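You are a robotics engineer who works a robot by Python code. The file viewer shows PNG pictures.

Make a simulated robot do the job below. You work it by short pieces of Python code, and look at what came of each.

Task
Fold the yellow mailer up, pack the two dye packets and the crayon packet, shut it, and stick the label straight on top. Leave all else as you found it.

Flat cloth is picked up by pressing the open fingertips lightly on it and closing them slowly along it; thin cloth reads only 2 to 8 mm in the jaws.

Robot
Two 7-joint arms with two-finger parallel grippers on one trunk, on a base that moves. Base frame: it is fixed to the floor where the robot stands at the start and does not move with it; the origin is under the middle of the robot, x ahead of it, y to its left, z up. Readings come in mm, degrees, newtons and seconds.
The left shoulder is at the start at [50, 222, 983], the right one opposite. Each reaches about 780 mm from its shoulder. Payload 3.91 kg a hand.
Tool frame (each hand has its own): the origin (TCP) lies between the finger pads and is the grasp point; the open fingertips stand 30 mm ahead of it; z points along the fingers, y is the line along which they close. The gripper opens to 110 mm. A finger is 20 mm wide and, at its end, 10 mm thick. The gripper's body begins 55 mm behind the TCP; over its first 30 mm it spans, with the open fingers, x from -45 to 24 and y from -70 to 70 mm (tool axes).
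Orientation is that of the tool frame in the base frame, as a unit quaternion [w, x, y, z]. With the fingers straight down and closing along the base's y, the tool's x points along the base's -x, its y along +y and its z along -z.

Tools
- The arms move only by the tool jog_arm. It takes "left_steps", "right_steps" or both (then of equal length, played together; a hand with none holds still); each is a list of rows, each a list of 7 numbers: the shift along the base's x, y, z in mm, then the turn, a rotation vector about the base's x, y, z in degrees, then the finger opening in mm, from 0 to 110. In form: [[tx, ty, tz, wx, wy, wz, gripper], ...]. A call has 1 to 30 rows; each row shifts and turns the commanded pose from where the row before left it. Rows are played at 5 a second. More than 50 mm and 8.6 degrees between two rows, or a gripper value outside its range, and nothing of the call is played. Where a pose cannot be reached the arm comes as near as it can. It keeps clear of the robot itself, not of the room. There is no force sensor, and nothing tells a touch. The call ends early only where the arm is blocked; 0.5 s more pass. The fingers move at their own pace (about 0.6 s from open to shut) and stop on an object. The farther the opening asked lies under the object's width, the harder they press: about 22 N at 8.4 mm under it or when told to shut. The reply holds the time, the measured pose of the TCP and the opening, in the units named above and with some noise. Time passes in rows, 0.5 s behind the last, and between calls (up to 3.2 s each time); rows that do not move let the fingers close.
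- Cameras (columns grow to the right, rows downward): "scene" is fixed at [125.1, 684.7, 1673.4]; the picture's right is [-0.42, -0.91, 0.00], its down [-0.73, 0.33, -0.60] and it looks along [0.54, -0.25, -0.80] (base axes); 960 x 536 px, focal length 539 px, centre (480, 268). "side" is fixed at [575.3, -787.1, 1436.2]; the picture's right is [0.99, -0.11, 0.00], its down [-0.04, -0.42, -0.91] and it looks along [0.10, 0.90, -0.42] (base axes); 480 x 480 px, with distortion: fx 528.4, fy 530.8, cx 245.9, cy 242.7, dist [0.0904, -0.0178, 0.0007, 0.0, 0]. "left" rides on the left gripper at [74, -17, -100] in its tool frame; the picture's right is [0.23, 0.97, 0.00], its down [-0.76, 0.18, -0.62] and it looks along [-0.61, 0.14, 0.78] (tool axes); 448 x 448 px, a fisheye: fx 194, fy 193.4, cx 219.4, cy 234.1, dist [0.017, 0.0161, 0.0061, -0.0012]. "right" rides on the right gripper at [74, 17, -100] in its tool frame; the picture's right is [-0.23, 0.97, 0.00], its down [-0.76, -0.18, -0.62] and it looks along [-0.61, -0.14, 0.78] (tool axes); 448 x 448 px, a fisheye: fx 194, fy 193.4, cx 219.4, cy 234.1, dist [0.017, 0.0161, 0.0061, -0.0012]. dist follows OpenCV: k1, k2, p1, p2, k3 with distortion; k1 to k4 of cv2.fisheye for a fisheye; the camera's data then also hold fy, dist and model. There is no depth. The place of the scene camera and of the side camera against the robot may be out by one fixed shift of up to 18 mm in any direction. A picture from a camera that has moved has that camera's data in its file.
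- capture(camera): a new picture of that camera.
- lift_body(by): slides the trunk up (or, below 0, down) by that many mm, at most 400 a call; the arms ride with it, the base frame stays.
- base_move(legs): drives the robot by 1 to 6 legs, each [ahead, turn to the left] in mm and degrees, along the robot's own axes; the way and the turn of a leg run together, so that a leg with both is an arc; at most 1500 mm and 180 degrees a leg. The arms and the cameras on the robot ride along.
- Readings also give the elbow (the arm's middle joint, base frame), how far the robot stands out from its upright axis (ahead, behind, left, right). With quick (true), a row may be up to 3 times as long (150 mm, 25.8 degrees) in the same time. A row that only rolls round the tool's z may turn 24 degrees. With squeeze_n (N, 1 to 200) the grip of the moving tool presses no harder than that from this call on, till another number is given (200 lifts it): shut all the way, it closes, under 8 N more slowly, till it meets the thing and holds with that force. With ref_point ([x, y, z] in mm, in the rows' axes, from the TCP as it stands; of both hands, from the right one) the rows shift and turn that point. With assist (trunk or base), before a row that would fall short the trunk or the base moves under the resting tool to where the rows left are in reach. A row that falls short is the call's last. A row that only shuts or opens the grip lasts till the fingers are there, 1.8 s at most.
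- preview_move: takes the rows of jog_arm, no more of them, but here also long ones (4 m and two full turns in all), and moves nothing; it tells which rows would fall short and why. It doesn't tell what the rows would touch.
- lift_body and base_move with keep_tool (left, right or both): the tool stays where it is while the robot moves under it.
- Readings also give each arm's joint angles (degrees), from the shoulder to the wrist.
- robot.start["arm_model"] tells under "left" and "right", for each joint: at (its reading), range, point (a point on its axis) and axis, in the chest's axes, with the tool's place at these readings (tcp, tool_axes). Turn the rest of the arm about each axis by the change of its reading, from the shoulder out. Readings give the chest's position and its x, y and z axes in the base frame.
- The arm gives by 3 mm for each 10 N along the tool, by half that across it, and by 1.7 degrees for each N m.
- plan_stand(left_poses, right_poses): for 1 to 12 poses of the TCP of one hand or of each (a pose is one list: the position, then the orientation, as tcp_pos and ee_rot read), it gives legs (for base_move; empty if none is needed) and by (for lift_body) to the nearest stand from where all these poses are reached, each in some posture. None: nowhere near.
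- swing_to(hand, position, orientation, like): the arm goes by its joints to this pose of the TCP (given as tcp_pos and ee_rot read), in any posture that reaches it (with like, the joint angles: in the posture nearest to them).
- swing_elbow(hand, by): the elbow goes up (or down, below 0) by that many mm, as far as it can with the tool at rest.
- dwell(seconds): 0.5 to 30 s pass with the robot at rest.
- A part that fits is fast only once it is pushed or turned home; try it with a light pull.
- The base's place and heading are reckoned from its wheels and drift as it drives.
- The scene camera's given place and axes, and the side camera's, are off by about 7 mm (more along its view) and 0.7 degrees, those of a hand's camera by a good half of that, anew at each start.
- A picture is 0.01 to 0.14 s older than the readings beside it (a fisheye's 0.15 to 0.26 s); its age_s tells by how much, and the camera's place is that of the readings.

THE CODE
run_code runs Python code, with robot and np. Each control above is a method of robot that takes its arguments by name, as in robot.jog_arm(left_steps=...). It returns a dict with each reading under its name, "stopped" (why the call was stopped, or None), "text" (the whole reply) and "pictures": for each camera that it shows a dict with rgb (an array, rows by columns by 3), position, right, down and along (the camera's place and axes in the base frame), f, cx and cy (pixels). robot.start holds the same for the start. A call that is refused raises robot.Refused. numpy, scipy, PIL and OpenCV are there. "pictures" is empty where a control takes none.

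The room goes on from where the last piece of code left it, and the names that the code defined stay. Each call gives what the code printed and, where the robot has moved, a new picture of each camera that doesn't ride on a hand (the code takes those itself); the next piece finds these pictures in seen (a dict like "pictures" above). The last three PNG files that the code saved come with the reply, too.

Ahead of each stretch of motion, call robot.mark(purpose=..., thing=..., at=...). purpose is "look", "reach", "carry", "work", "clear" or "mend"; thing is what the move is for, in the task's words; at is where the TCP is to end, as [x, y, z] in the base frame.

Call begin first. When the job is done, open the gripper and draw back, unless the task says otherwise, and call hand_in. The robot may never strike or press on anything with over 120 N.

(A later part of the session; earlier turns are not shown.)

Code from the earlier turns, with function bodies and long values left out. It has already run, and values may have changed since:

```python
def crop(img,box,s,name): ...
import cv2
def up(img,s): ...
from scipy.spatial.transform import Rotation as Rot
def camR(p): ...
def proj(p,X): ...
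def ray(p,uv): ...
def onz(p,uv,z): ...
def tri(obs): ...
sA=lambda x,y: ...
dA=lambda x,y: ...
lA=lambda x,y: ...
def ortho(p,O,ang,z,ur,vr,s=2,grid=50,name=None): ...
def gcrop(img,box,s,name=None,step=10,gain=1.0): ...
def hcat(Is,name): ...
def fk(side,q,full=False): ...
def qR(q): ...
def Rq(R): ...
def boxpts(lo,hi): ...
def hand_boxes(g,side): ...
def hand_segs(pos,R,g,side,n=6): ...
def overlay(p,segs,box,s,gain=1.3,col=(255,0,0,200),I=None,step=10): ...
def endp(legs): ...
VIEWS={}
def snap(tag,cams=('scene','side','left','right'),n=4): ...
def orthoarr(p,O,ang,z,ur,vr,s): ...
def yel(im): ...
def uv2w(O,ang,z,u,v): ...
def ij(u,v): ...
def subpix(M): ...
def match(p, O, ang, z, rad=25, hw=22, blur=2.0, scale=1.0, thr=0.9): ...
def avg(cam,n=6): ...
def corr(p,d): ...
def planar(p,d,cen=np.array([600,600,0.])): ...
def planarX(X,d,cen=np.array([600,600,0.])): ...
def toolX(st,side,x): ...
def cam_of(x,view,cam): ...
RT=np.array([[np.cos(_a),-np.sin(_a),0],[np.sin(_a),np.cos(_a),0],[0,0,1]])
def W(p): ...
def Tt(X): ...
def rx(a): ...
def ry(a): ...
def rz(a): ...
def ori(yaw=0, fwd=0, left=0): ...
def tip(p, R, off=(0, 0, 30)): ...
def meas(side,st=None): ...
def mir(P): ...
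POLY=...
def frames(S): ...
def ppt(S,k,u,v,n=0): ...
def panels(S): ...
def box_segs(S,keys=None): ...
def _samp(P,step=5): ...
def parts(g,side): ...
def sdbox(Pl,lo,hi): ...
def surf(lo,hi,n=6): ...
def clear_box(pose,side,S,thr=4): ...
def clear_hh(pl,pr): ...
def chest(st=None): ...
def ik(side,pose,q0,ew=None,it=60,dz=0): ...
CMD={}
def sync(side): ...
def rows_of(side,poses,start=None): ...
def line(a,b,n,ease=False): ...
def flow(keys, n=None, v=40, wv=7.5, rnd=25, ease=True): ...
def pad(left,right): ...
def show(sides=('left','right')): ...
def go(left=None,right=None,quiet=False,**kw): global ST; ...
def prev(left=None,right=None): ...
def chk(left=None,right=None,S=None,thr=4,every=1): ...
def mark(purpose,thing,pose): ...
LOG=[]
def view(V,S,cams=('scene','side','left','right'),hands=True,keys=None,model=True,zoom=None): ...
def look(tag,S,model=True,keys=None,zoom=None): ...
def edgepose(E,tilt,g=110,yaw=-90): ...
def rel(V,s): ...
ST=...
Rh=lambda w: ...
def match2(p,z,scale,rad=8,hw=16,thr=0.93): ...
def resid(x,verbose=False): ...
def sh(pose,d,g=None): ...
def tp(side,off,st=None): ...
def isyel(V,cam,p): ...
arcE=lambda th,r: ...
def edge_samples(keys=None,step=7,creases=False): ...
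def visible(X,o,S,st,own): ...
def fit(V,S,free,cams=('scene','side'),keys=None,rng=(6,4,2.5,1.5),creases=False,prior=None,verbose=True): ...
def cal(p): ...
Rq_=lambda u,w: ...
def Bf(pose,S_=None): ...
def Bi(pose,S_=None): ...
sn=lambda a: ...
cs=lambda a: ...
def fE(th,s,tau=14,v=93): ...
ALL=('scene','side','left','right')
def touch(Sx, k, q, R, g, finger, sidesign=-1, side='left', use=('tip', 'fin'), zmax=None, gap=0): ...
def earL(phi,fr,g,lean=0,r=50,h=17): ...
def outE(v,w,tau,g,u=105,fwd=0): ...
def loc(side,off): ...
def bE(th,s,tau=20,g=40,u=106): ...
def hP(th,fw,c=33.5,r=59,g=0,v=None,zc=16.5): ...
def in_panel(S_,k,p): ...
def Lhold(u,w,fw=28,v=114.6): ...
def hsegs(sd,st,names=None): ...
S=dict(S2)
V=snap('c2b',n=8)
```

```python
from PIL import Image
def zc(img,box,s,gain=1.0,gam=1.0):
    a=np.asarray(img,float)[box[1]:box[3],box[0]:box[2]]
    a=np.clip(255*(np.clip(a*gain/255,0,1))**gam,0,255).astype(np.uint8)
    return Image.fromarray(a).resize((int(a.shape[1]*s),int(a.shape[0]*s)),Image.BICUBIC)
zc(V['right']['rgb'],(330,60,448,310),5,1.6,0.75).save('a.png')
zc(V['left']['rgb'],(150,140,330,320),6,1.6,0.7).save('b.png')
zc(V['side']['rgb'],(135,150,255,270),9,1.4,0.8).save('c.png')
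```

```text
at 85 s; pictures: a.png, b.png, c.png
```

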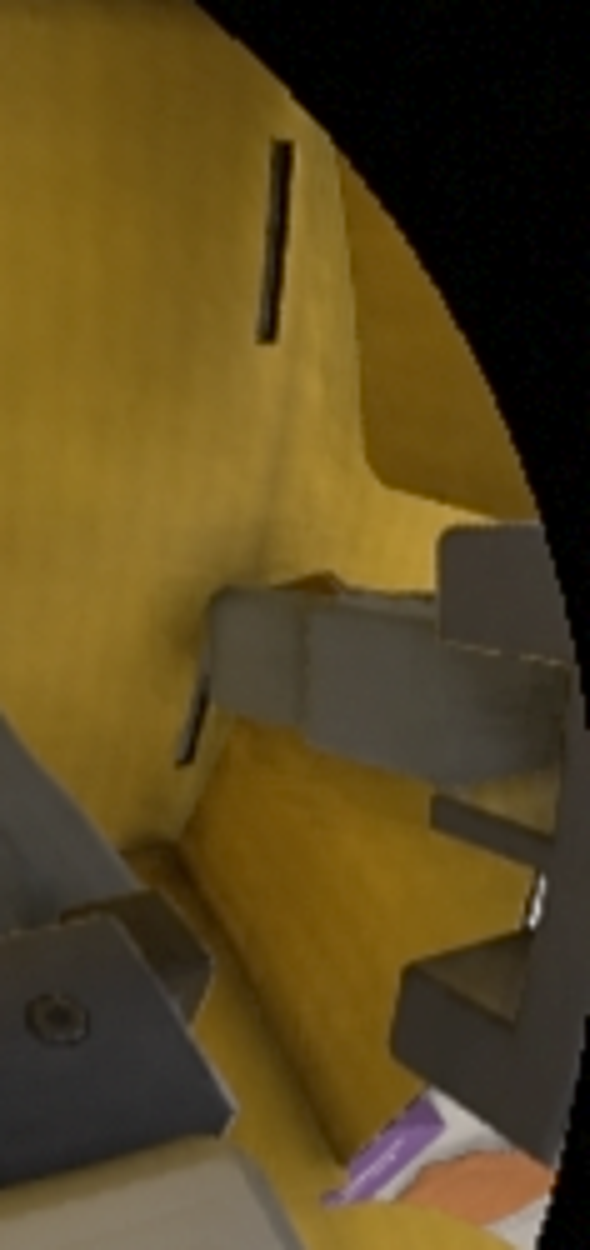

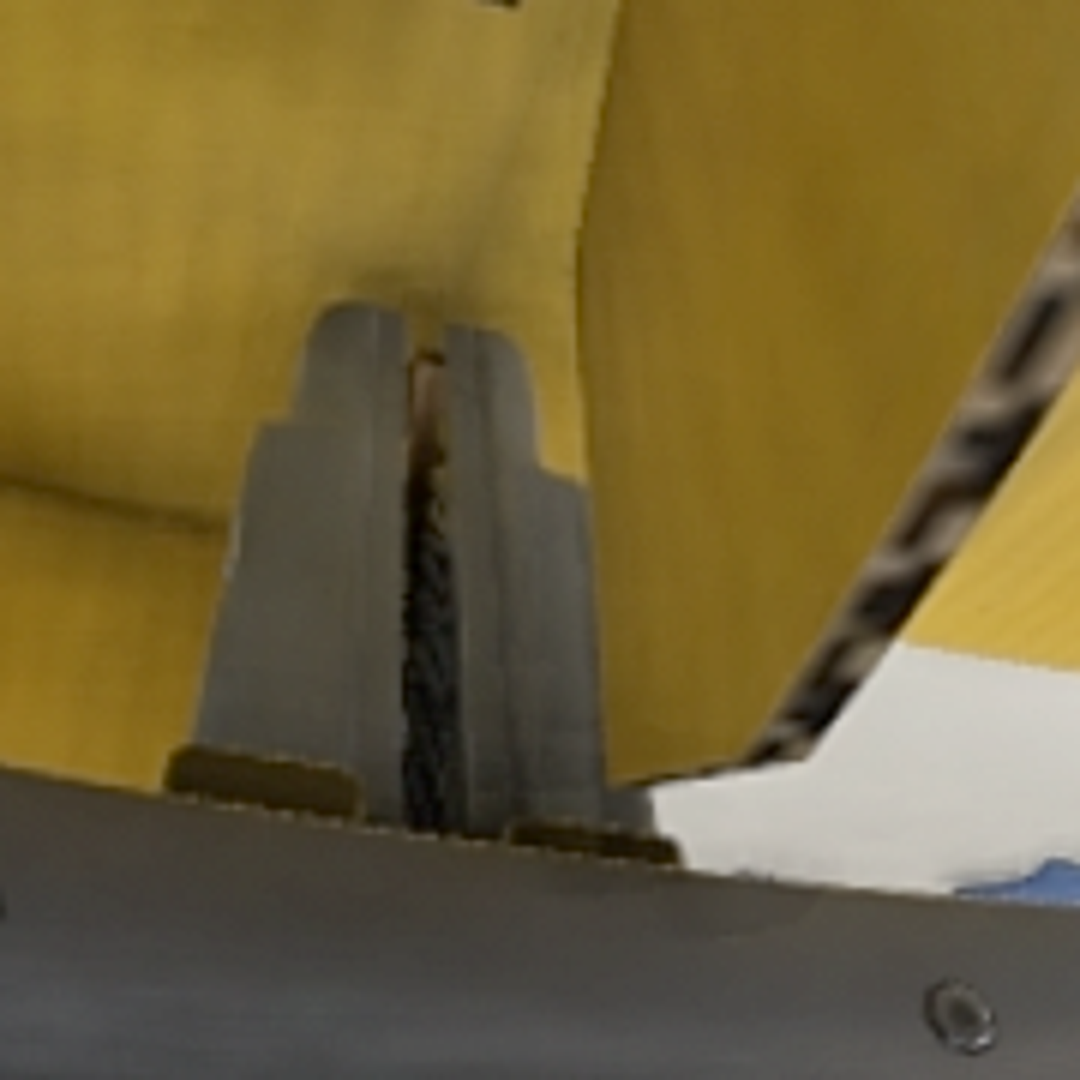

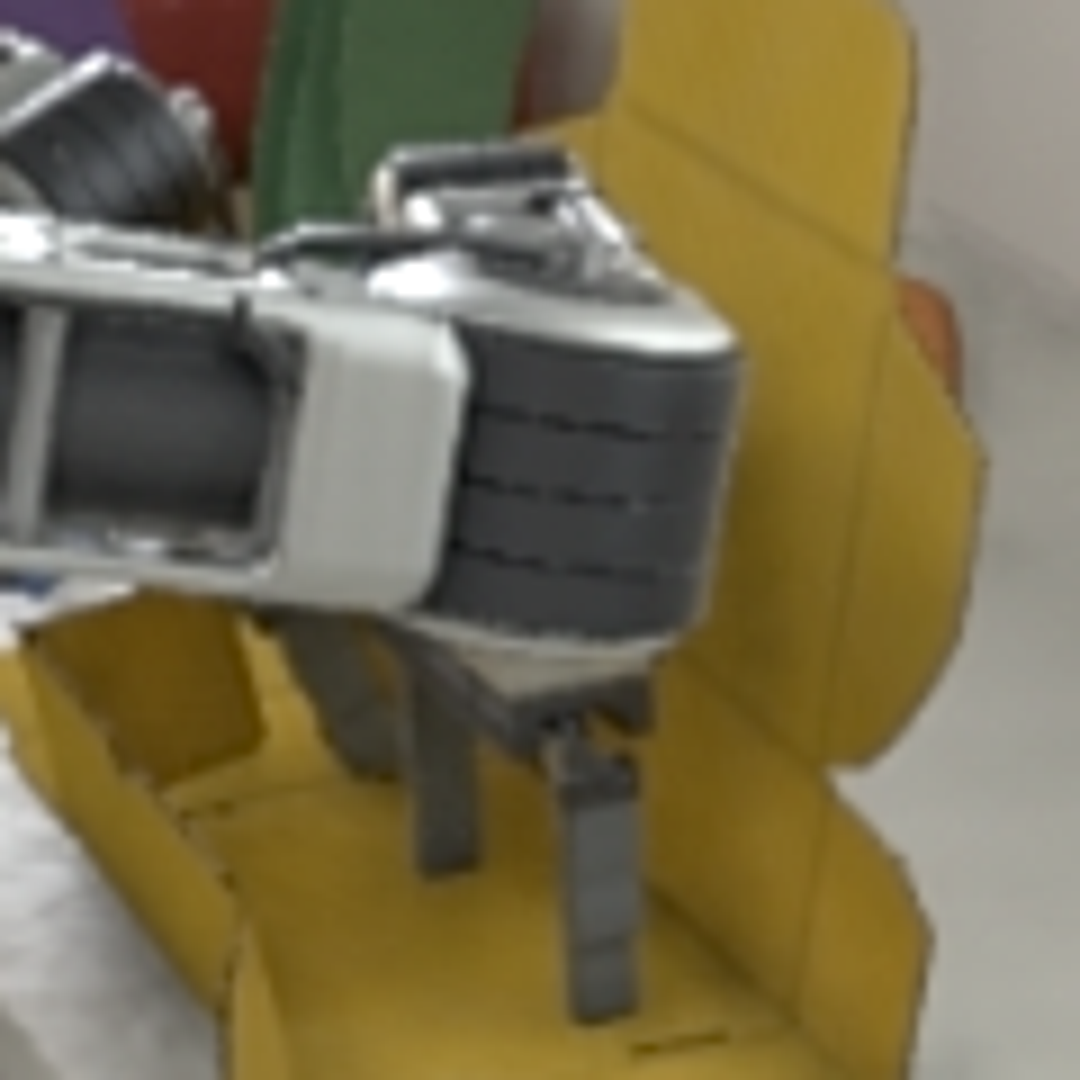

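```python
a=Lhold(14,-3.5,16.5,115.6); b=Lhold(14,-4.5,17.5,115.6)
print(clear_box(Lhold(14,2.7,17,115.6),'left',dict(S,back=83),6))
mark('work','hold the back wall and the floor of the mailer',b)
go(left=line(CMD['left'],a,3),squeeze_n=9)
print(loc('left',(10,0,30)))
go(left=line(a,b,1),squeeze_n=200)
print(loc('left',(10,0,30)))
V=snap('c2c')
S=fit(V,S,['u','v','yaw','front','back','lid','tuck','eFL','eFR'],cams=ALL)
```

```text
{'tip+/base': 0.7, 'tip-/base': 0.7, 'tip+/eBL': -1.0, 'tip-/eBL': -0.5, 'fin+/eBL': -1.0, 'fin-/eBL': -0.5, 'body/eFL': 3.2, 'tip+/oL': 0.7, 'tip-/oL': 2.5, 'tip+/table': 2.7, 'tip-/table': 2.7}
["left joints allow a turn about the tool's z of: [270.0, -160.0]"]
t 85.8 chest [-483.  -17.  332.]
left tcp [-65.  112.9  35.9] err [-0.5  0.7  7.8] rot err [-0.  -1.4 -0. ] g 3.1 q [60, 44, -79, 118, 49, -85, 73] elb [-217.  388.  222.]
right tcp [-62.1 -28.5  31.5] err [-0.1  1.5  7. ] rot err [ 0.1 -0.2 -0.3] g 109.6 q [76, 12, -94, 88, 77, -83, 74] elb [-157. -301.  263.]
[ 14.2 116.3   4.3]
["left joints allow a turn about the tool's z of: [270.0, -160.0]"]
t 86.4 chest [-483.  -17.  332.]
left tcp [-65.1 112.9  35.7] err [-0.1  0.7  8.6] rot err [-0.1 -0.3 -0.1] g 2.6 q [60, 44, -79, 118, 49, -85, 73] elb [-217.  388.  222.]
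right tcp [-62.1 -28.5  31.5] err [-0.1  1.5  7. ] rot err [ 0.1 -0.2 -0.3] g 109.6 q [76, 12, -94, 88, 77, -83, 74] elb [-157. -301.  263.]
[ 14.  116.2   4.1]
{'u': -83.9, 'v': -1.5, 'yaw': -2.2, 'front': 79.1, 'back': 80.4, 'lid': 0.4, 'tuck': 0.4, 'eFL': 81.7, 'eFR': -24.5} n [('scene', 185), ('side', 229), ('left', 29), ('right', 38)] med 0.26
at 86 s; pictures: scene, side
```

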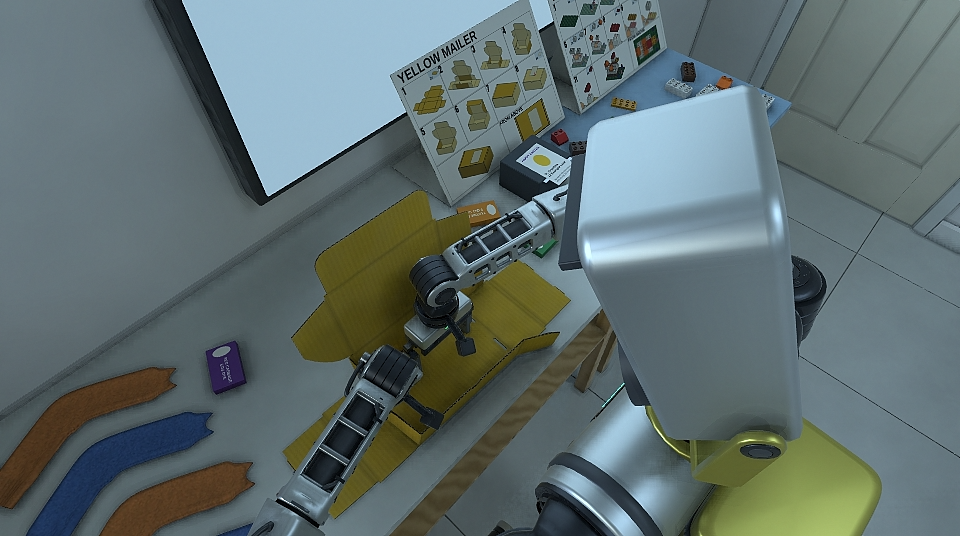

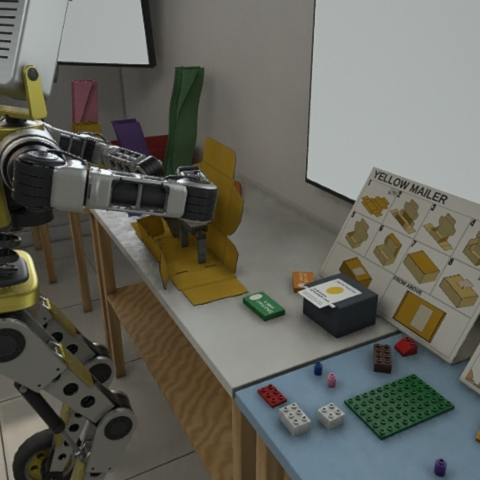

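```python
def _dense(P,step=1.5):
    P=np.array(P,np.float32); out=[]
    for i in range(len(P)):
        a,b=P[i],P[(i+1)%len(P)]; n=int(np.linalg.norm(b-a)/1.0)+1; out+=list(np.linspace(a,b,n,endpoint=False))
    for u in np.arange(P[:,0].min(),P[:,0].max(),step):
        for v in np.arange(P[:,1].min(),P[:,1].max(),step):
            if cv2.pointPolygonTest(P,(float(u),float(v)),False)>0: out.append((u,v))
    out=np.array(out,float); return np.c_[out,np.zeros(len(out))]
DENSE={k:_dense(P,1.5 if k[0] in 'e' else 2.0) for k,P in POLY.items()}
def touch2(Sx,k,q,R,g,side,sidesign=-1,off=(0,0,30),names=('tip+','tip-','fin+','fin-'),gap=0):
    # slide the hand along the panel normal until the fingers touch the panel's face; tool point off is beside panel point q
    Rk,tk=frames(Sx)[k]; n=Rk[:,2]*sidesign; X=Rk@np.array([q[0],q[1],0.])+tk
    P=DENSE[k]@Rk.T+tk; pr=parts(g,side); d=90.
    for it in range(60):
        p=X+n*d-R@np.array(off,float); Pl=(P-p)@R
        s=min(sdbox(Pl,*pr[nm]).min() for nm in names)-1.35-gap
        if s<0.05: break
        d-=s
    return (p,R,g)
def earFR(phi,fr,r=50,h=17,fw=0,lf=0,gap=0):
    Sx=dict(S,front=fr,eFR=phi); return touch2(Sx,'eFR',(-76.3-h,-115.8-r),rz(S['yaw'])@ori(0,fw,lf),0,'right',gap=gap),Sx
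def tl(pose,off=(0,0,30)):
    p,R,g=Bi(pose); return (p+R@np.array(off,float)).round(1)
for phi in (-25,0,30,60,90,120,140,157,165,170):
    p,Sx=earFR(phi,79,r=48,h=14)
    print(phi,tl(p),clear_box(p,'right',Sx,5),clear_hh(CMD['left'],p),ik('right',p,ST['right_joint angles'])[:2][1])
```

```text
-25 [-124.3 -147.2    6.2] {'fin-/eFR': 0.8} (158.0, 'body/body') 0.0
0 [-103.2 -163.8   10.3] {'fin+/eFR': 0.6, 'fin-/eFR': 1.0} (167.1, 'body/body') 0.0
30 [ -80.4 -172.1   14.8] {'fin+/eFR': 0.9} (171.3, 'body/body') 0.0
60 [ -51.  -162.5   20.5] {'fin+/eFR': 0.8} (160.8, 'body/body') 0.0
90 [ -31.9 -133.2   24.2] {'fin+/eFR': 0.6} (131.5, 'body/body') 0.0
120 [ -28.9 -108.1   24.8] {'fin+/eFR': 1.7} (106.5, 'body/body') 0.0
140 [-35.7 -90.1  23.4] {'tip+/eFR': 3.2, 'fin+/eFR': 1.4} (88.4, 'body/body') 0.0
157 [-47.6 -77.2  21.1] {'tip+/eFR': 1.0, 'tip-/eFR': 4.9, 'fin+/eFR': 1.4} (75.5, 'body/body') 0.0
165 [-54.2 -72.9  19.9] {'tip+/eFR': 1.2, 'tip-/eFR': 3.4, 'fin+/eFR': 1.3} (71.2, 'body/body') 0.0
170 [-58.5 -70.7  19. ] {'tip+/eFR': 0.9, 'tip-/eFR': 2.4, 'fin+/eFR': 1.8, 'fin-/eFR': 4.6} (69.0, 'body/body') 0.0
at 86 s; pictures: none, as the robot has not moved
```

```python
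def touchH(Sx,k,q,h,R,g,side,sidesign=-1,names=('tip+','tip-','fin+','fin-'),gap=0):
    # like touch2, but the fingertip centre stays at height h and slides level
    Rk,tk=frames(Sx)[k]; n=Rk[:,2]*sidesign; n=np.array([n[0],n[1],0]); n/=np.linalg.norm(n); X=Rk@np.array([q[0],q[1],0.])+tk; X[2]=h
    P=DENSE[k]@Rk.T+tk; pr=parts(g,side); d=90.
    for it in range(80):
        p=X+n*d-R@np.array([0,0,30.]); Pl=(P-p)@R
        s=min(sdbox(Pl,*pr[nm]).min() for nm in names)-1.35-gap
        if s<0.05: break
        d-=s
    return (p,R,g)
def earFR(phi,fr,r=48,h=17,fw=0,lf=0,gap=0):
    Sx=dict(S,front=fr,eFR=phi); return touchH(Sx,'eFR',(-76.3-12,-115.8-r),h,rz(S['yaw'])@ori(0,fw,lf),0,'right',gap=gap),Sx
def earBR(phi,r=48,h=19,fw=0,lf=0,gap=0,Sb=None):
    Sx=dict(Sb or S,eBR=phi); return touchH(Sx,'eBR',(76.3+12,-115.8-r),h,rz(S['yaw'])@ori(0,fw,lf),0,'right',gap=gap),Sx
def LP(u,v,w,fw=0,lf=0,g=0,yaw=0,off=(0,0,30)):
    R=ori(yaw,fw,lf); return Bf((tip((u,v,w),R,off),R,g))
keysA=[CMD['right'],LP(20,-45,20,0,0,85),LP(-45,-190,18,-8,0,0),LP(-95,-212,16,-11,0),LP(-150,-200,15,-12,0),earFR(-25,79,h=15,fw=-12,gap=5)[0]]
sw=[earFR(ph,fr,fw=fw,h=h) for ph,fr,fw,h in((0,82,-10,15),(30,84,-6,16),(60,84,-2,18),(90,80,0,21),(115,78,0,22),(140,76,0,21),(155,76,0,20),(168,76,0,19))]
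q=ST['right_joint angles']
for p in keysA:
    q,e,el=ik('right',p,q); print(tl(p),clear_box(p,'right',S,8),q.round(0),e)
for p,Sx in sw:
    q,e,el=ik('right',p,q); print(Sx['eFR'],tl(p),clear_box(p,'right',Sx,5),q.round(0),e)
PA=flow(keysA,v=42,rnd=22)
chk(right=PA,S=S,thr=8)
```

```text
[ 23.  -27.6  -5.5] {'tip+/base': -5.0, 'tip-/base': -4.9, 'tip+/table': -5.5, 'tip-/table': -5.5} [ 76.  12. -94.  87.  76. -82.  74.] 0.0
[ 20. -45.  20.] {} [ 78.  16. -93.  92.  78. -85.  77.] 0.0
[ -45. -190.   18.] {} [ 77.  45. -94. 113.  84. -85.  69.] 0.0
[ -95. -212.   16.] {} [ 75.  52. -95. 123.  84. -85.  71.] 0.0
[-150. -200.   15.] {} [ 73.  53. -96. 133.  81. -85.  80.] 0.0
[-138.9 -140.1   15. ] {'fin-/eFR': 6.1} [ 73.  39. -95. 127.  82. -86.  88.] 0.0
0 [-110.1 -163.8   15. ] {'fin+/eFR': 0.6, 'fin-/eFR': 1.1} [ 74.  43. -95. 124.  82. -85.  81.] 0.0
30 [ -79.9 -172.6   16. ] {'fin+/eFR': 0.9} [ 75.  44. -95. 122.  79. -84.  78.] 0.0
60 [ -48.6 -161.4   18. ] {'fin+/eFR': 0.8} [ 76.  41. -94. 118.  77. -84.  77.] 0.0
90 [ -31.1 -133.1   21. ] {'fin+/eFR': 0.6} [ 77.  35. -94. 114.  76. -84.  79.] 0.0
115 [ -28.4 -112.7   22. ] {'fin+/eFR': 1.4} [ 77.  31. -93. 112.  76. -85.  81.] 0.0
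140 [-36.7 -89.9  21. ] {'tip+/eFR': 2.6, 'fin+/eFR': 1.4} [ 77.  27. -94. 111.  76. -85.  84.] 0.0
155 [-46.8 -78.4  20. ] {'tip+/eFR': 1.1, 'fin+/eFR': 2.4} [ 76.  25. -94. 112.  75. -86.  87.] 0.0
168 [-57.5 -71.5  19. ] {'tip+/eFR': 1.2, 'tip-/eFR': 2.8, 'fin+/eFR': 2.7} [ 76.  24. -94. 113.  75. -86.  90.] 0.0
right 10 rows; max step 40.9 2.2
0 (38.0, 'body/fin+')  ('R', {})
1 (75.9, 'body/body')  ('R', {})
2 (113.6, 'body/body')  ('R', {})
3 (151.3, 'body/body')  ('R', {})
4 (185.9, 'body/body')  ('R', {})
5 (204.7, 'body/body')  ('R', {})
6 (207.7, 'body/body')  ('R', {'fin+/eFR': 7.3})
7 (192.4, 'body/body')  ('R', {})
8 (162.3, 'body/body')  ('R', {'fin-/eFR': 5.7})
9 (148.1, 'body/body')  ('R', {'fin-/eFR': 6.1})
at 86 s; pictures: none, as the robot has not moved
```

```python
keysA=[CMD['right'],LP(23,-29,12,0,0,105),LP(15,-60,20,0,0,75),LP(-45,-195,18,-8,0,0),LP(-95,-219,16,-11,0),LP(-158,-207,15,-12,0),LP(-153,-155,15,-12,0)]
PA=flow(keysA,v=44,rnd=14)
PB=flow([keysA[-1],LP(-135,-150,15,-12)]+[p for p,_ in sw],v=19,rnd=6)
print(len(PA),len(PB),[clear_box(p,'right',S,8) for p in PA])
prev(right=PA+PB)
mark('work','fold the right front ear of the mailer',PB[-1])
go(right=PA+PB,squeeze_n=200)
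V=snap('c2d')
S1=fit(V,dict(S,eFR=165),['u','v','yaw','front','back','lid','tuck','eFL','eFR'],cams=ALL)
Is=view(V,S1); Is[0].save('a.png'); Is[1].save('b.png'); hcat(Is[2:],'c.png')
```

```text
10 13 [{}, {}, {}, {}, {}, {}, {}, {}, {}, {}]
every row is in reach
["right joints allow a turn about the tool's z of: [90.0, -260.0]"]
t 91.3 chest [-483.  -16.  332.]
left tcp [-64.8 112.8  35.7] err [0.2 0.6 8.6] rot err [-0.1 -0.3  0.1] g 2.3 q [60, 44, -79, 118, 49, -85, 73] elb [-217.  388.  222.]
right tcp [-145.2  -69.8   49.7] err [-1.   0.9  0.7] rot err [0.  0.  0.2] g 0.0 q [75, 24, -93, 113, 74, -87, 89] elb [-175. -358.  262.]
{'u': -83.2, 'v': -1.5, 'yaw': -2.0, 'front': 73.7, 'back': 80.3, 'lid': 0.9, 'tuck': -0.7, 'eFL': 82.1, 'eFR': 163.2} n [('scene', 156), ('side', 205), ('left', 28), ('right', 46)] med 0.26
at 91 s; pictures: scene, side, a.png, b.png, c.png
```

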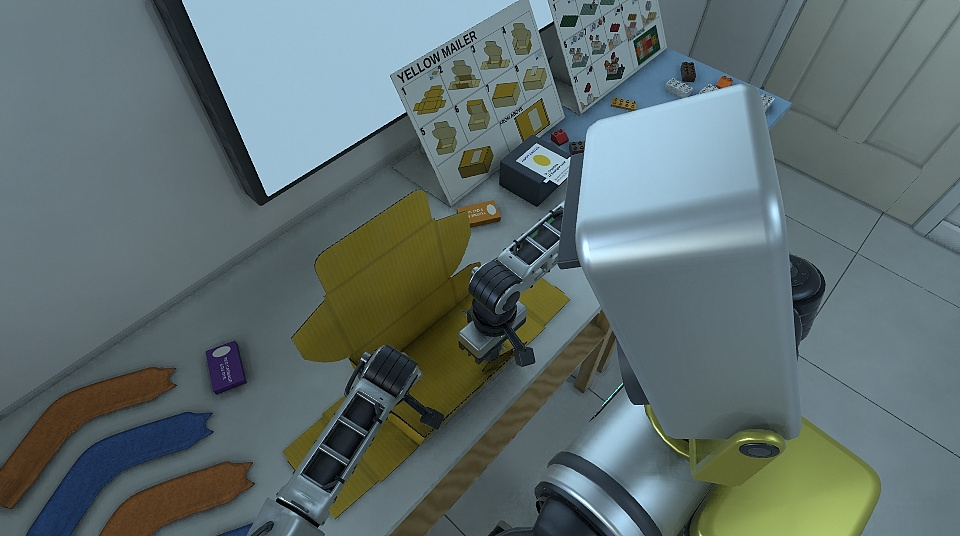

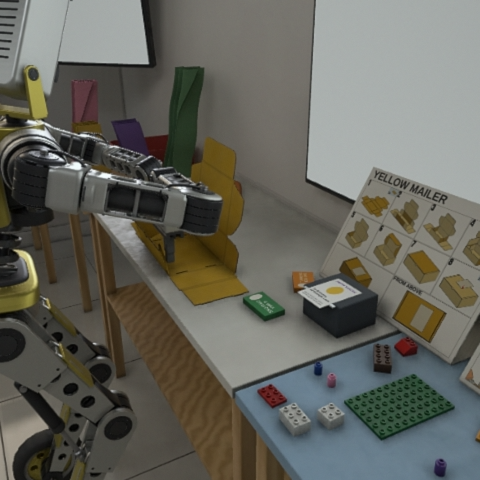

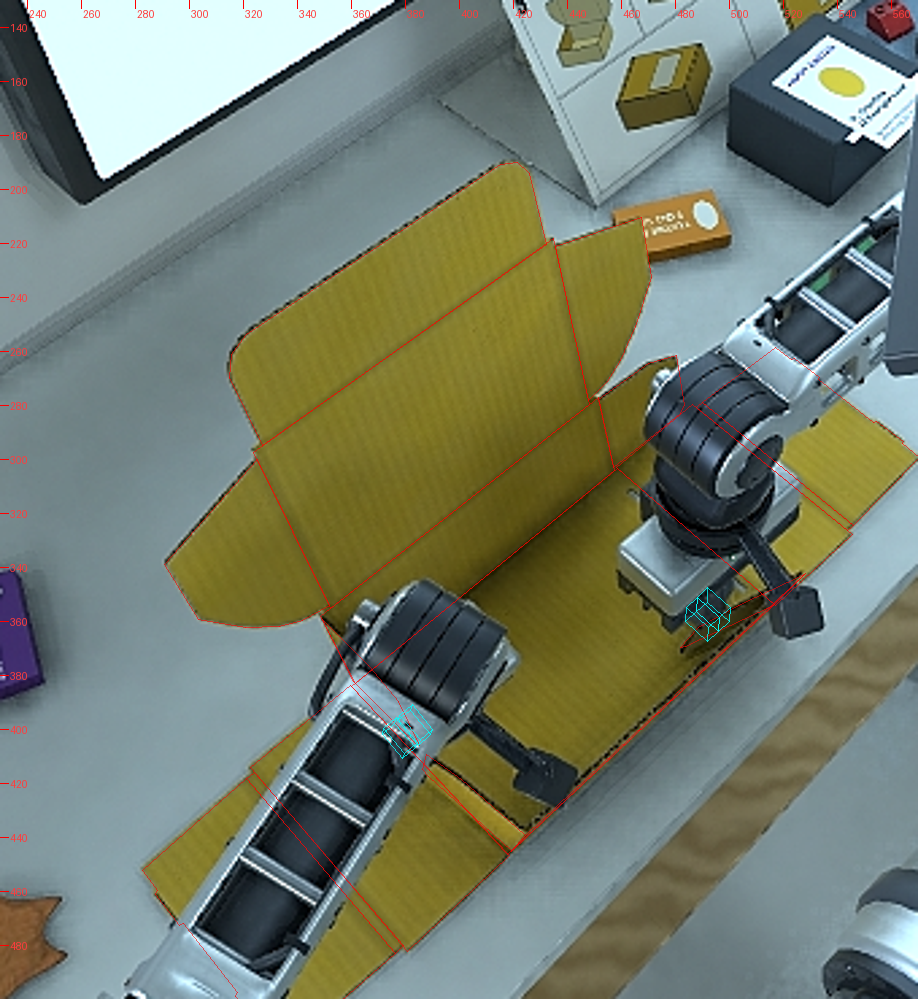

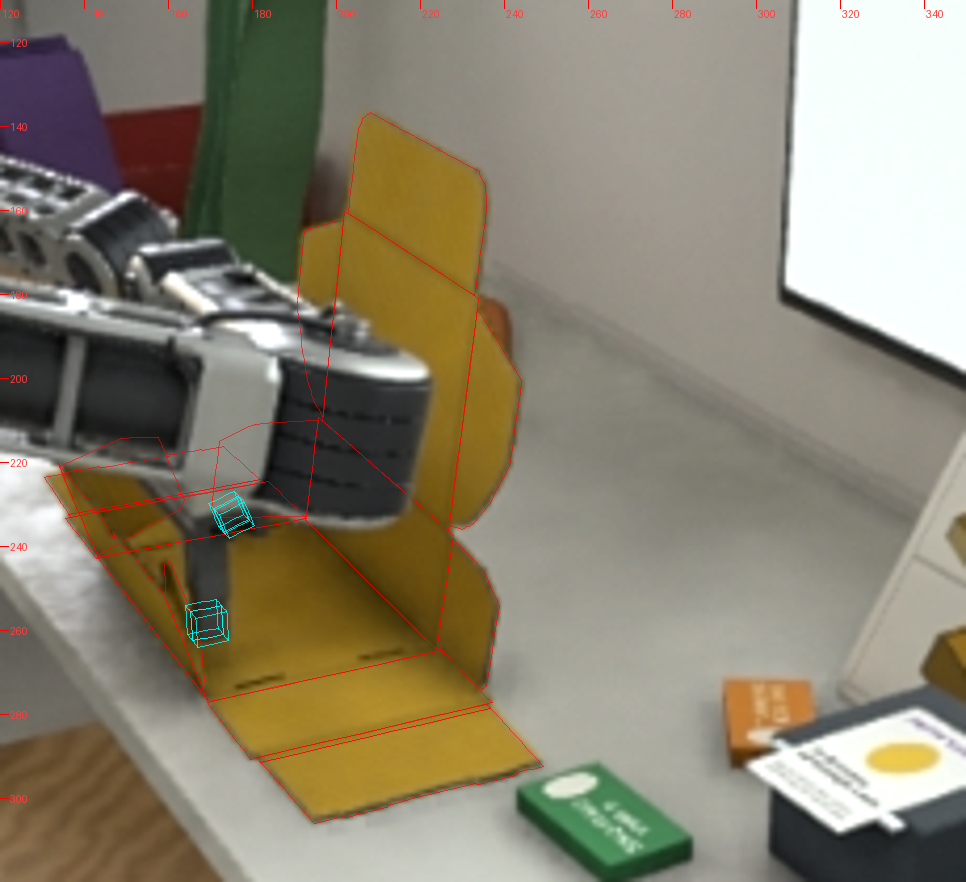

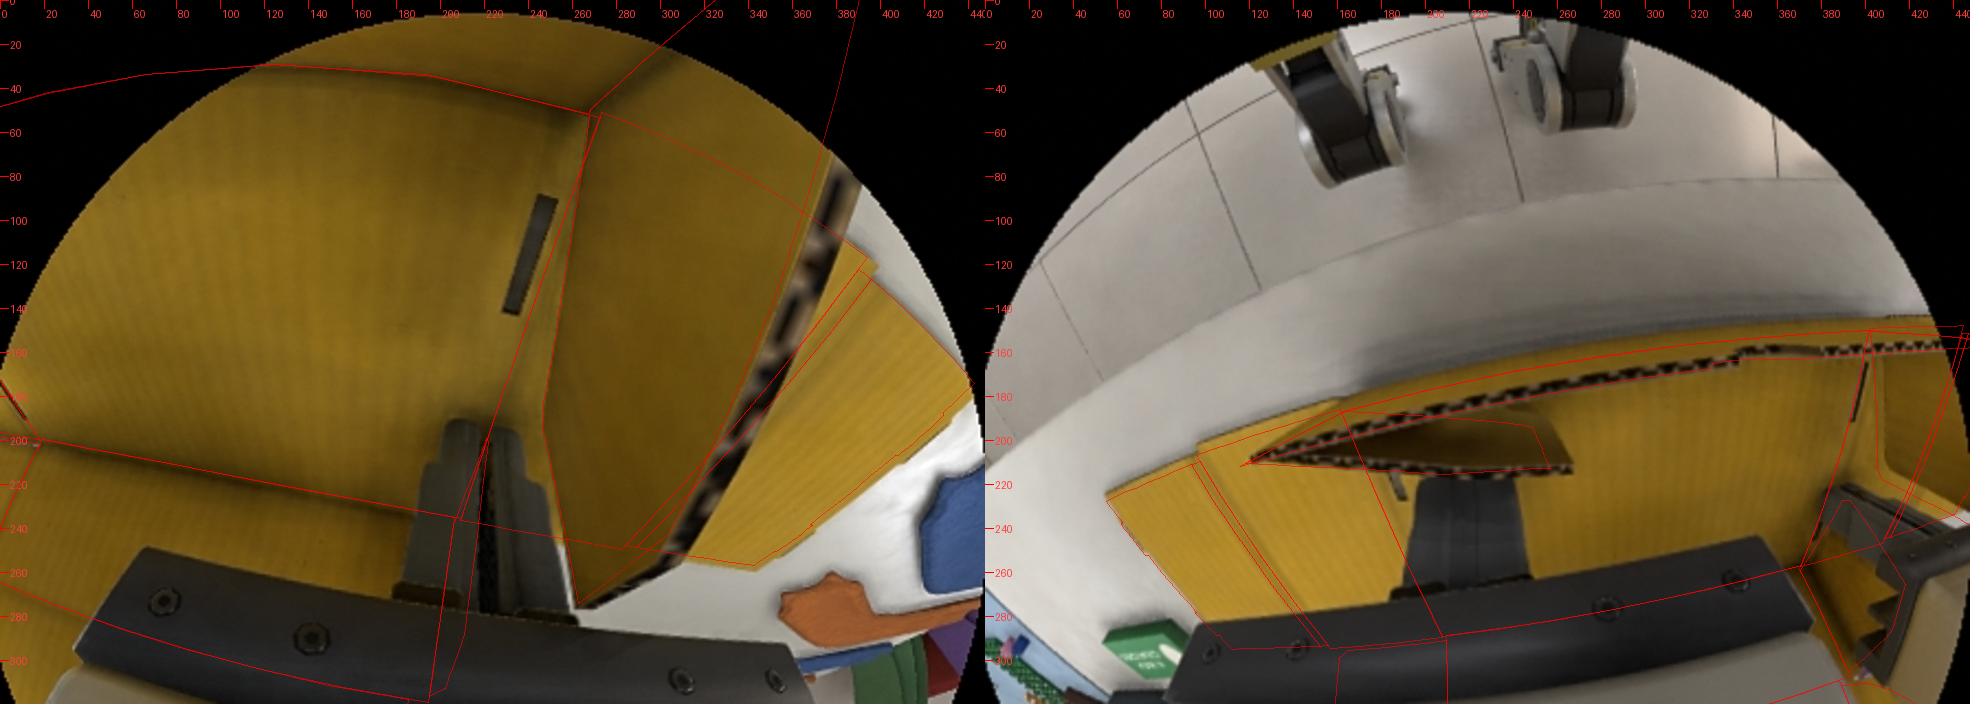

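```python
S.update(u=-83.5,v=-1.5,yaw=-2.1,back=80.3,lid=0.6,tuck=0,eFR=85,front=79)
sb=[earBR(ph,fw=fw,lf=lf,h=h,r=r) for ph,fw,lf,h,r in((0,0,45,20,46),(25,0,45,20,46),(50,4,40,20,46),(75,10,26,22,46),(95,14,14,23,47),(120,17,6,23,48),(140,19,2,22,48),(155,20,0,21,48),(168,20,0,20,48))]
q=ST['right_joint angles']
for p,Sx in sb:
    q,e,el=ik('right',p,q); print(Sx['eBR'],tl(p),clear_box(p,'right',Sx,14),q.round(0),e,el.round(0),clear_hh(CMD['left'],p))
```

```text
0 [  99.7 -161.8   20. ] {'tip+/eBR': 6.0, 'tip-/eBR': 7.2, 'fin+/eBR': 0.7, 'fin-/eBR': 3.5, 'tip-/table': 12.9} [ 60.  44. -73.  78. 114. -62.  17.] 0.0 [-253. -444.  225.] (230.0, 'body/tip+')
25 [  72.7 -163.9   20. ] {'tip+/eBR': 1.4, 'tip-/eBR': 5.0, 'fin+/eBR': 1.1, 'fin-/eBR': 7.5, 'tip-/oR': 10.9, 'tip-/table': 12.9} [ 59.  49. -73.  86. 113. -59.  19.] 0.0 [-271. -461.  228.] (225.4, 'body/tip+')
50 [  52.9 -156.6   20. ] {'tip+/eBR': 1.7, 'tip-/eBR': 7.2, 'fin+/eBR': 3.6, 'fin-/eBR': 13.5, 'tip-/oR': 11.2, 'tip-/table': 13.0} [ 59.  53. -76.  97. 102. -53.  32.] 0.0 [-283. -473.  237.] (214.9, 'body/tip+')
75 [  37.9 -140.6   22. ] {'tip+/eBR': 1.9, 'tip-/eBR': 9.8, 'fin+/eBR': 1.5} [ 63.  50. -80. 110.  76. -59.  59.] 0.0 [-268. -465.  243.] (179.7, 'body/body')
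95 [  31.2 -123.2   23. ] {'tip+/eBR': 1.2, 'tip-/eBR': 10.7, 'fin+/eBR': 0.8} [ 67.  42. -83. 114.  62. -71.  74.] 0.0 [-236. -436.  243.] (142.0, 'body/body')
120 [  30.5 -103.8   23. ] {'tip+/eBR': 1.2, 'tip-/eBR': 9.2, 'fin+/eBR': 1.8} [ 69.  34. -87. 113.  56. -80.  81.] 0.0 [-208. -401.  243.] (110.3, 'body/body')
140 [ 37.4 -87.9  22. ] {'tip+/eBR': 1.5, 'tip-/eBR': 6.7, 'fin+/eBR': 4.0, 'fin-/eBR': 13.5} [ 71.  28. -89. 110.  53. -84.  83.] 0.0 [-192. -375.  243.] (88.9, 'body/body')
155 [ 46.8 -77.7  21. ] {'tip+/eBR': 1.3, 'tip-/eBR': 5.2, 'fin+/eBR': 5.7, 'fin-/eBR': 12.5} [ 71.  25. -89. 107.  52. -86.  83.] 0.0 [-184. -358.  243.] (76.1, 'body/body')
168 [ 57.7 -71.2  20. ] {'tip+/back': 12.1, 'tip-/back': 12.1, 'tip+/eBR': 1.9, 'tip-/eBR': 3.2, 'fin+/eBR': 7.8, 'fin-/eBR': 11.0} [ 72.  23. -89. 104.  52. -85.  82.] 0.0 [-180. -350.  244.] (69.5, 'body/body')
at 91 s; pictures: none, as the robot has not moved
```

```python
sb=[earBR(ph,fw=fw,lf=lf,h=h,r=r) for ph,fw,lf,h,r in((0,0,42,20,46),(25,0,42,20,46),(50,4,37,20,46),(75,10,25,22,46),(95,14,14,23,47),(120,17,6,23,48),(140,19,2,22,48),(155,20,0,21,48),(167,20,0,20,48))]
keysC=[CMD['right'],sw[6][0],sw[5][0],sw[4][0],LP(-24,-140,21,0,6),LP(25,-196,20,0,24),LP(85,-214,20,0,42),LP(120,-203,20,0,42),LP(114,-165,20,0,42)]
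PC=flow(keysC,v=36,rnd=12,wv=7)
PD=flow([keysC[-1]]+[p for p,_ in sb],v=19,rnd=6,wv=5.5)
print(len(PC),len(PD))
for p in PC: print(tl(p),clear_box(p,'right',S,9))
for p in PD: print(tl(p),{k:v for k,v in clear_box(p,'right',S,16).items() if 'eBR' not in k and 'table' not in k and 'oR' not in k})
r=np.array(rows_of('right',PC+PD)); print(np.linalg.norm(r[:,:3],axis=1).round(0),np.linalg.norm(r[:,3:6],axis=1).round(1))
prev(right=PC+PD)
```

```text
11 13
[-41.7 -85.4  20.6] {}
[ -28.4 -117.1   21.7] {'tip+/eFR': 1.5, 'tip-/eFR': -4.3, 'fin+/eFR': 1.2, 'fin-/eFR': -4.3}
[ -18.7 -145.9   20.8] {}
[  -0.1 -167.2   20.2] {}
[  18.5 -188.5   20. ] {}
[  39.8 -200.3   19.8] {}
[  62.6 -207.1   19.7] {}
[  86.5 -212.4   20. ] {}
[ 116.3 -201.1   20. ] {}
[ 115.9 -177.2   20. ] {}
[ 114. -165.   20.] {}
[ 102.5 -162.6   20. ] {'body/dR': 11.0}
[  83.1 -163.3   20. ] {'body/dR': 11.6}
[  65.4 -161.3   20. ] {'body/dR': 11.9}
[  51.7 -155.2   20.1] {}
[  45.4 -148.5   20.8] {}
[  39.2 -141.9   21.8] {}
[  35.4 -134.    22.2] {}
[  32.2 -125.7   22.8] {}
[  30.9 -114.4   22.9] {}
[  31.9 -100.9   22.8] {}
[ 40.3 -85.   21.7] {}
[ 50.8 -75.3  20.6] {'tip+/base': 15.3, 'tip-/base': 15.3}
[ 56.7 -71.6  20. ] {'tip+/base': 14.6, 'tip-/base': 14.6, 'tip+/back': 13.1, 'tip-/back': 13.1}
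[22. 35. 34. 31. 31. 26. 25. 25. 32. 24. 12. 12. 19. 19. 17. 12. 12. 12. 12. 14. 16. 19. 15.  7.] [0.  1.2 6.7 6.8 6.8 6.8 6.8 6.2 0.6 0.  0.  0.  0.  2.5 5.1 5.5 5.5 5.5 5.6 5.6 5.4 4.3 1.6 0. ]
every row is in reach
at 91 s; pictures: scene, side
```

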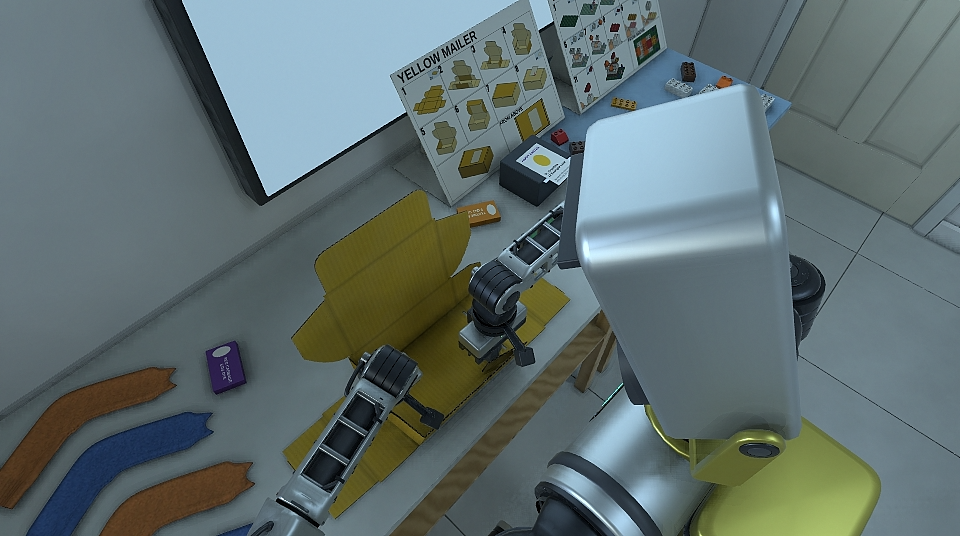

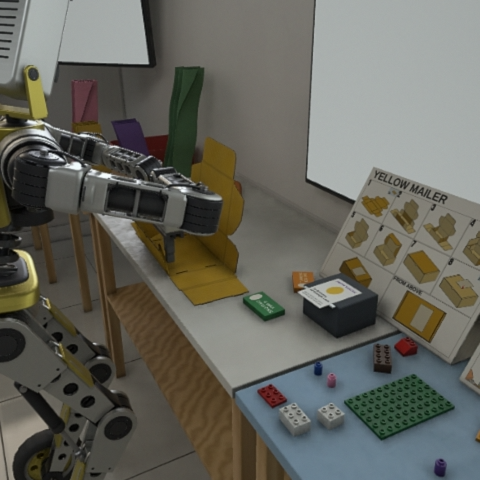

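```python
mark('reach','right back ear of the mailer',PC[-1])
mark('work','fold the right back ear of the mailer',PD[-1])
go(right=PC+PD)
V=snap('c2e')
S1=fit(V,dict(S,eBR=164),['u','v','yaw','front','back','lid','tuck','eFL','eFR','eBR'],cams=ALL)
Is=view(V,S1); Is[0].save('a.png'); Is[1].save('b.png'); hcat(Is[2:],'c.png')
```

```text
["right joints allow a turn about the tool's z of: [140.0, -270.0]"]
t 97.1 chest [-483.  -16.  332.]
left tcp [-64.7 112.5  35.7] err [0.3 0.3 8.6] rot err [ 0.1 -0.3 -0.1] g 2.3 q [60, 44, -79, 118, 49, -85, 73] elb [-217.  388.  222.]
right tcp [-39.9 -75.2  48.4] err [-0.2 -0.5  0.2] rot err [ 0.1 -0.   0. ] g 0.0 q [78, 23, -96, 104, 56, -80, 86] elb [-171. -349.  270.]
{'u': -84.1, 'v': -1.4, 'yaw': -2.8, 'front': 72.2, 'back': 81.1, 'lid': -0.3, 'tuck': 0.3, 'eFL': 81.8, 'eFR': 86.7, 'eBR': 168.9} n [('scene', 178), ('side', 215), ('left', 51), ('right', 51)] med 0.27
at 97 s; pictures: scene, side, a.png, b.png, c.png
```

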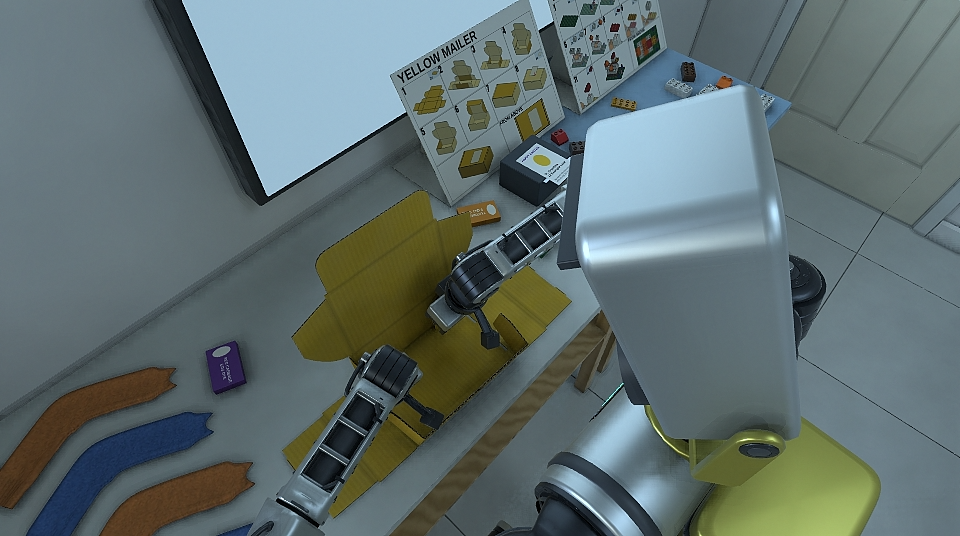

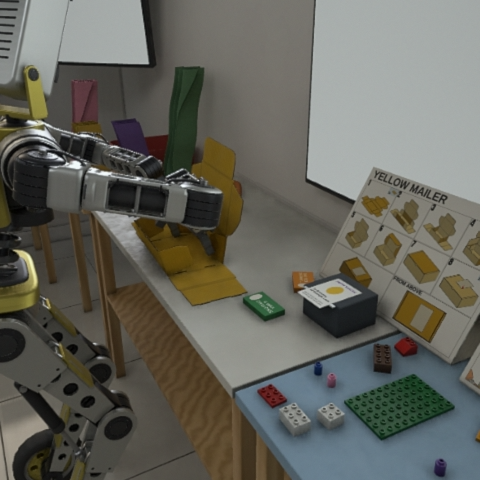

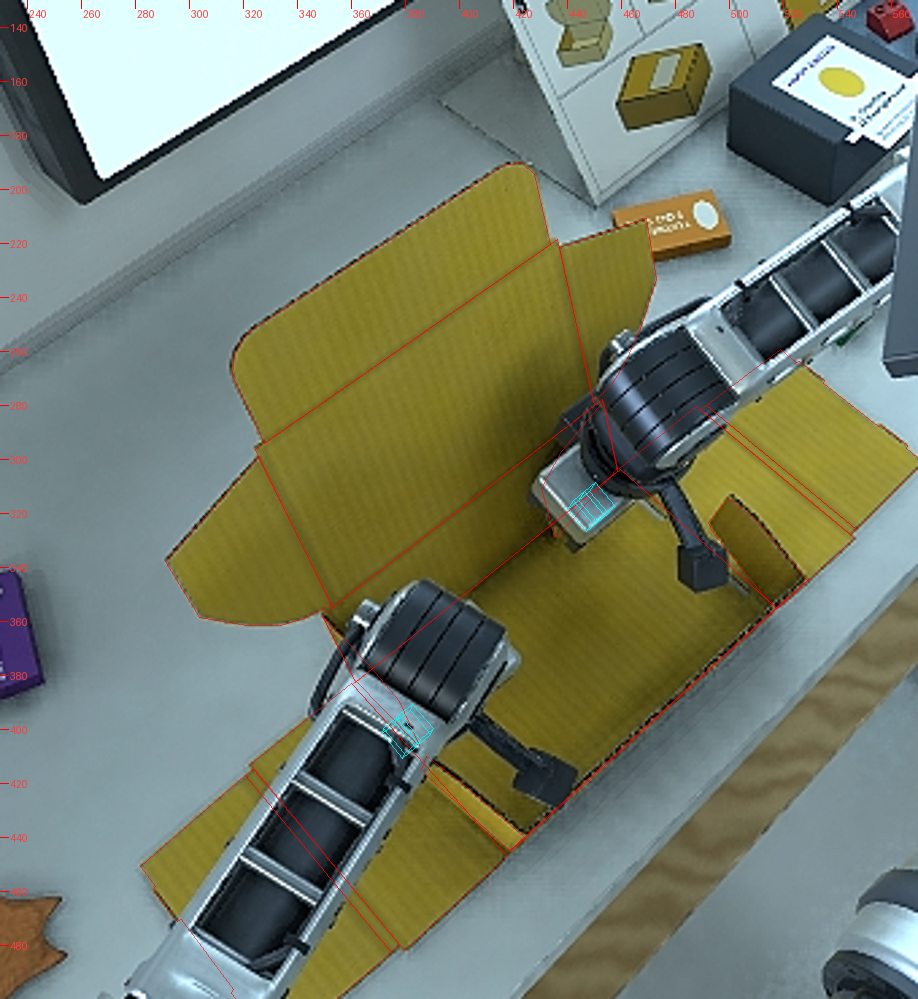

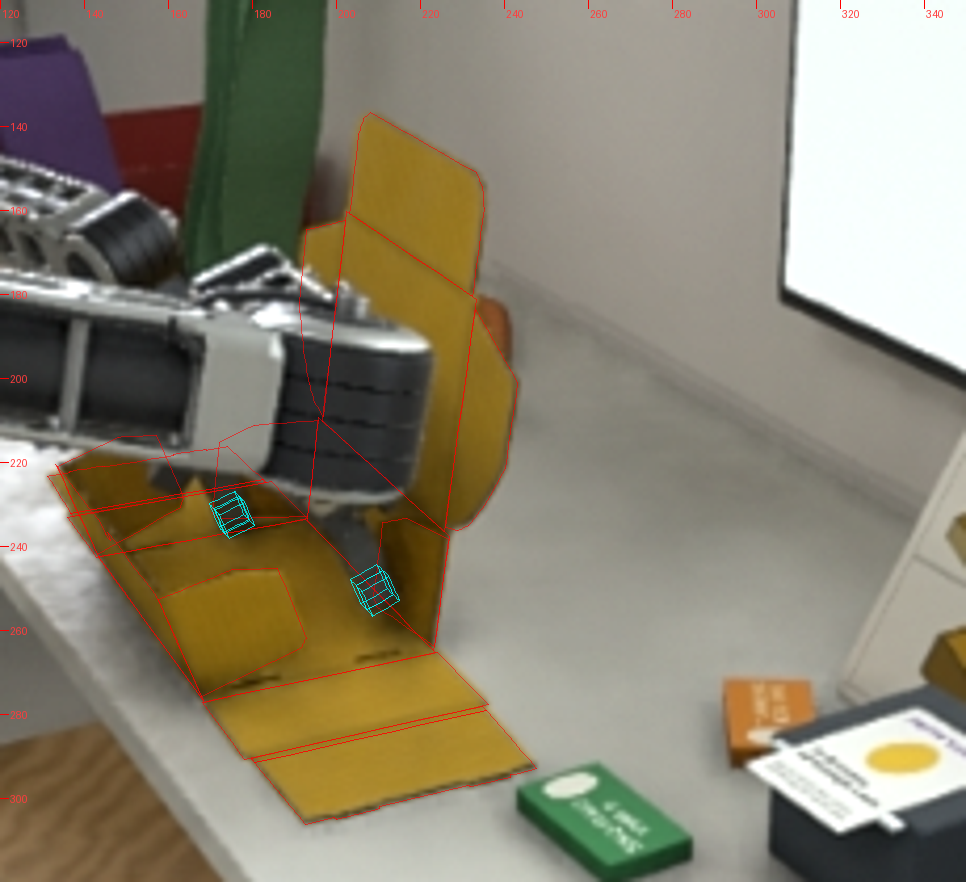

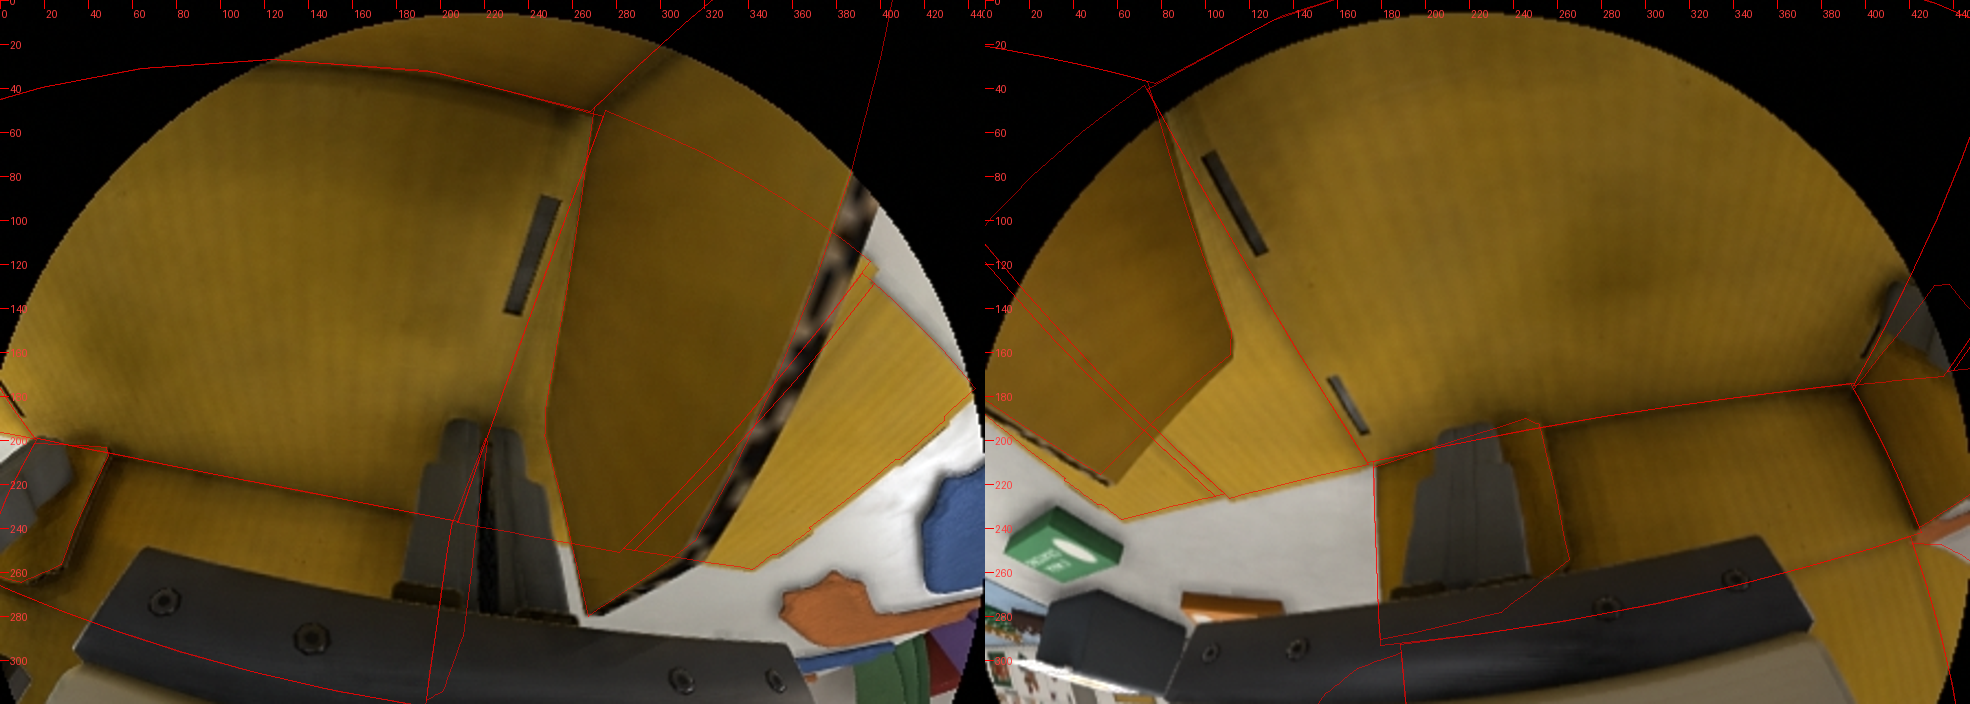

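```python
S.update(u=-84.0,v=-1.5,yaw=-2.7,front=72.2,back=80.8,lid=0,tuck=0,eFR=86.7,eBR=88)
def Rhold(u,w,fw,v=-118.5,g=0): return LP(u,v,w,fw,0,g,off=(10,0,30))
keysE=[CMD['right'],LP(38,-82,40,20),LP(20,-98,92,21,0,5),LP(4,-118,97,23,0,32),Rhold(-6,60,25,-119,32),Rhold(-5.5,28,25,-119,30)]
PE=flow(keysE,v=30,rnd=10)
for p in PE: print(tl(p),round(p[2]),clear_box(p,'right',S,7),clear_hh(CMD['left'],p))
print(clear_box(Rhold(-5.5,16,25,-119,30),'right',S,9))
prev(right=PE)
```

```text
[ 47.3 -76.8  30.6] 0 {} (75.4, 'body/body')
[ 34.1 -85.5  51.4] 1 {} (83.7, 'body/body')
[ 25.7 -93.   75.6] 3 {} (94.4, 'body/body')
[  14.7 -104.7   93.6] 14 {} (112.0, 'body/body')
[   3.8 -118.3   87.8] 32 {} (123.3, 'body/body')
[   3.2 -119.    61.4] 32 {} (118.1, 'body/body')
[   3.4 -119.    41.5] 31 {} (117.0, 'body/body')
[   3.6 -119.    32.2] 30 {} (117.0, 'body/body')
{'body/eFR': 1.5}
every row is in reach
at 97 s; pictures: scene, side
```

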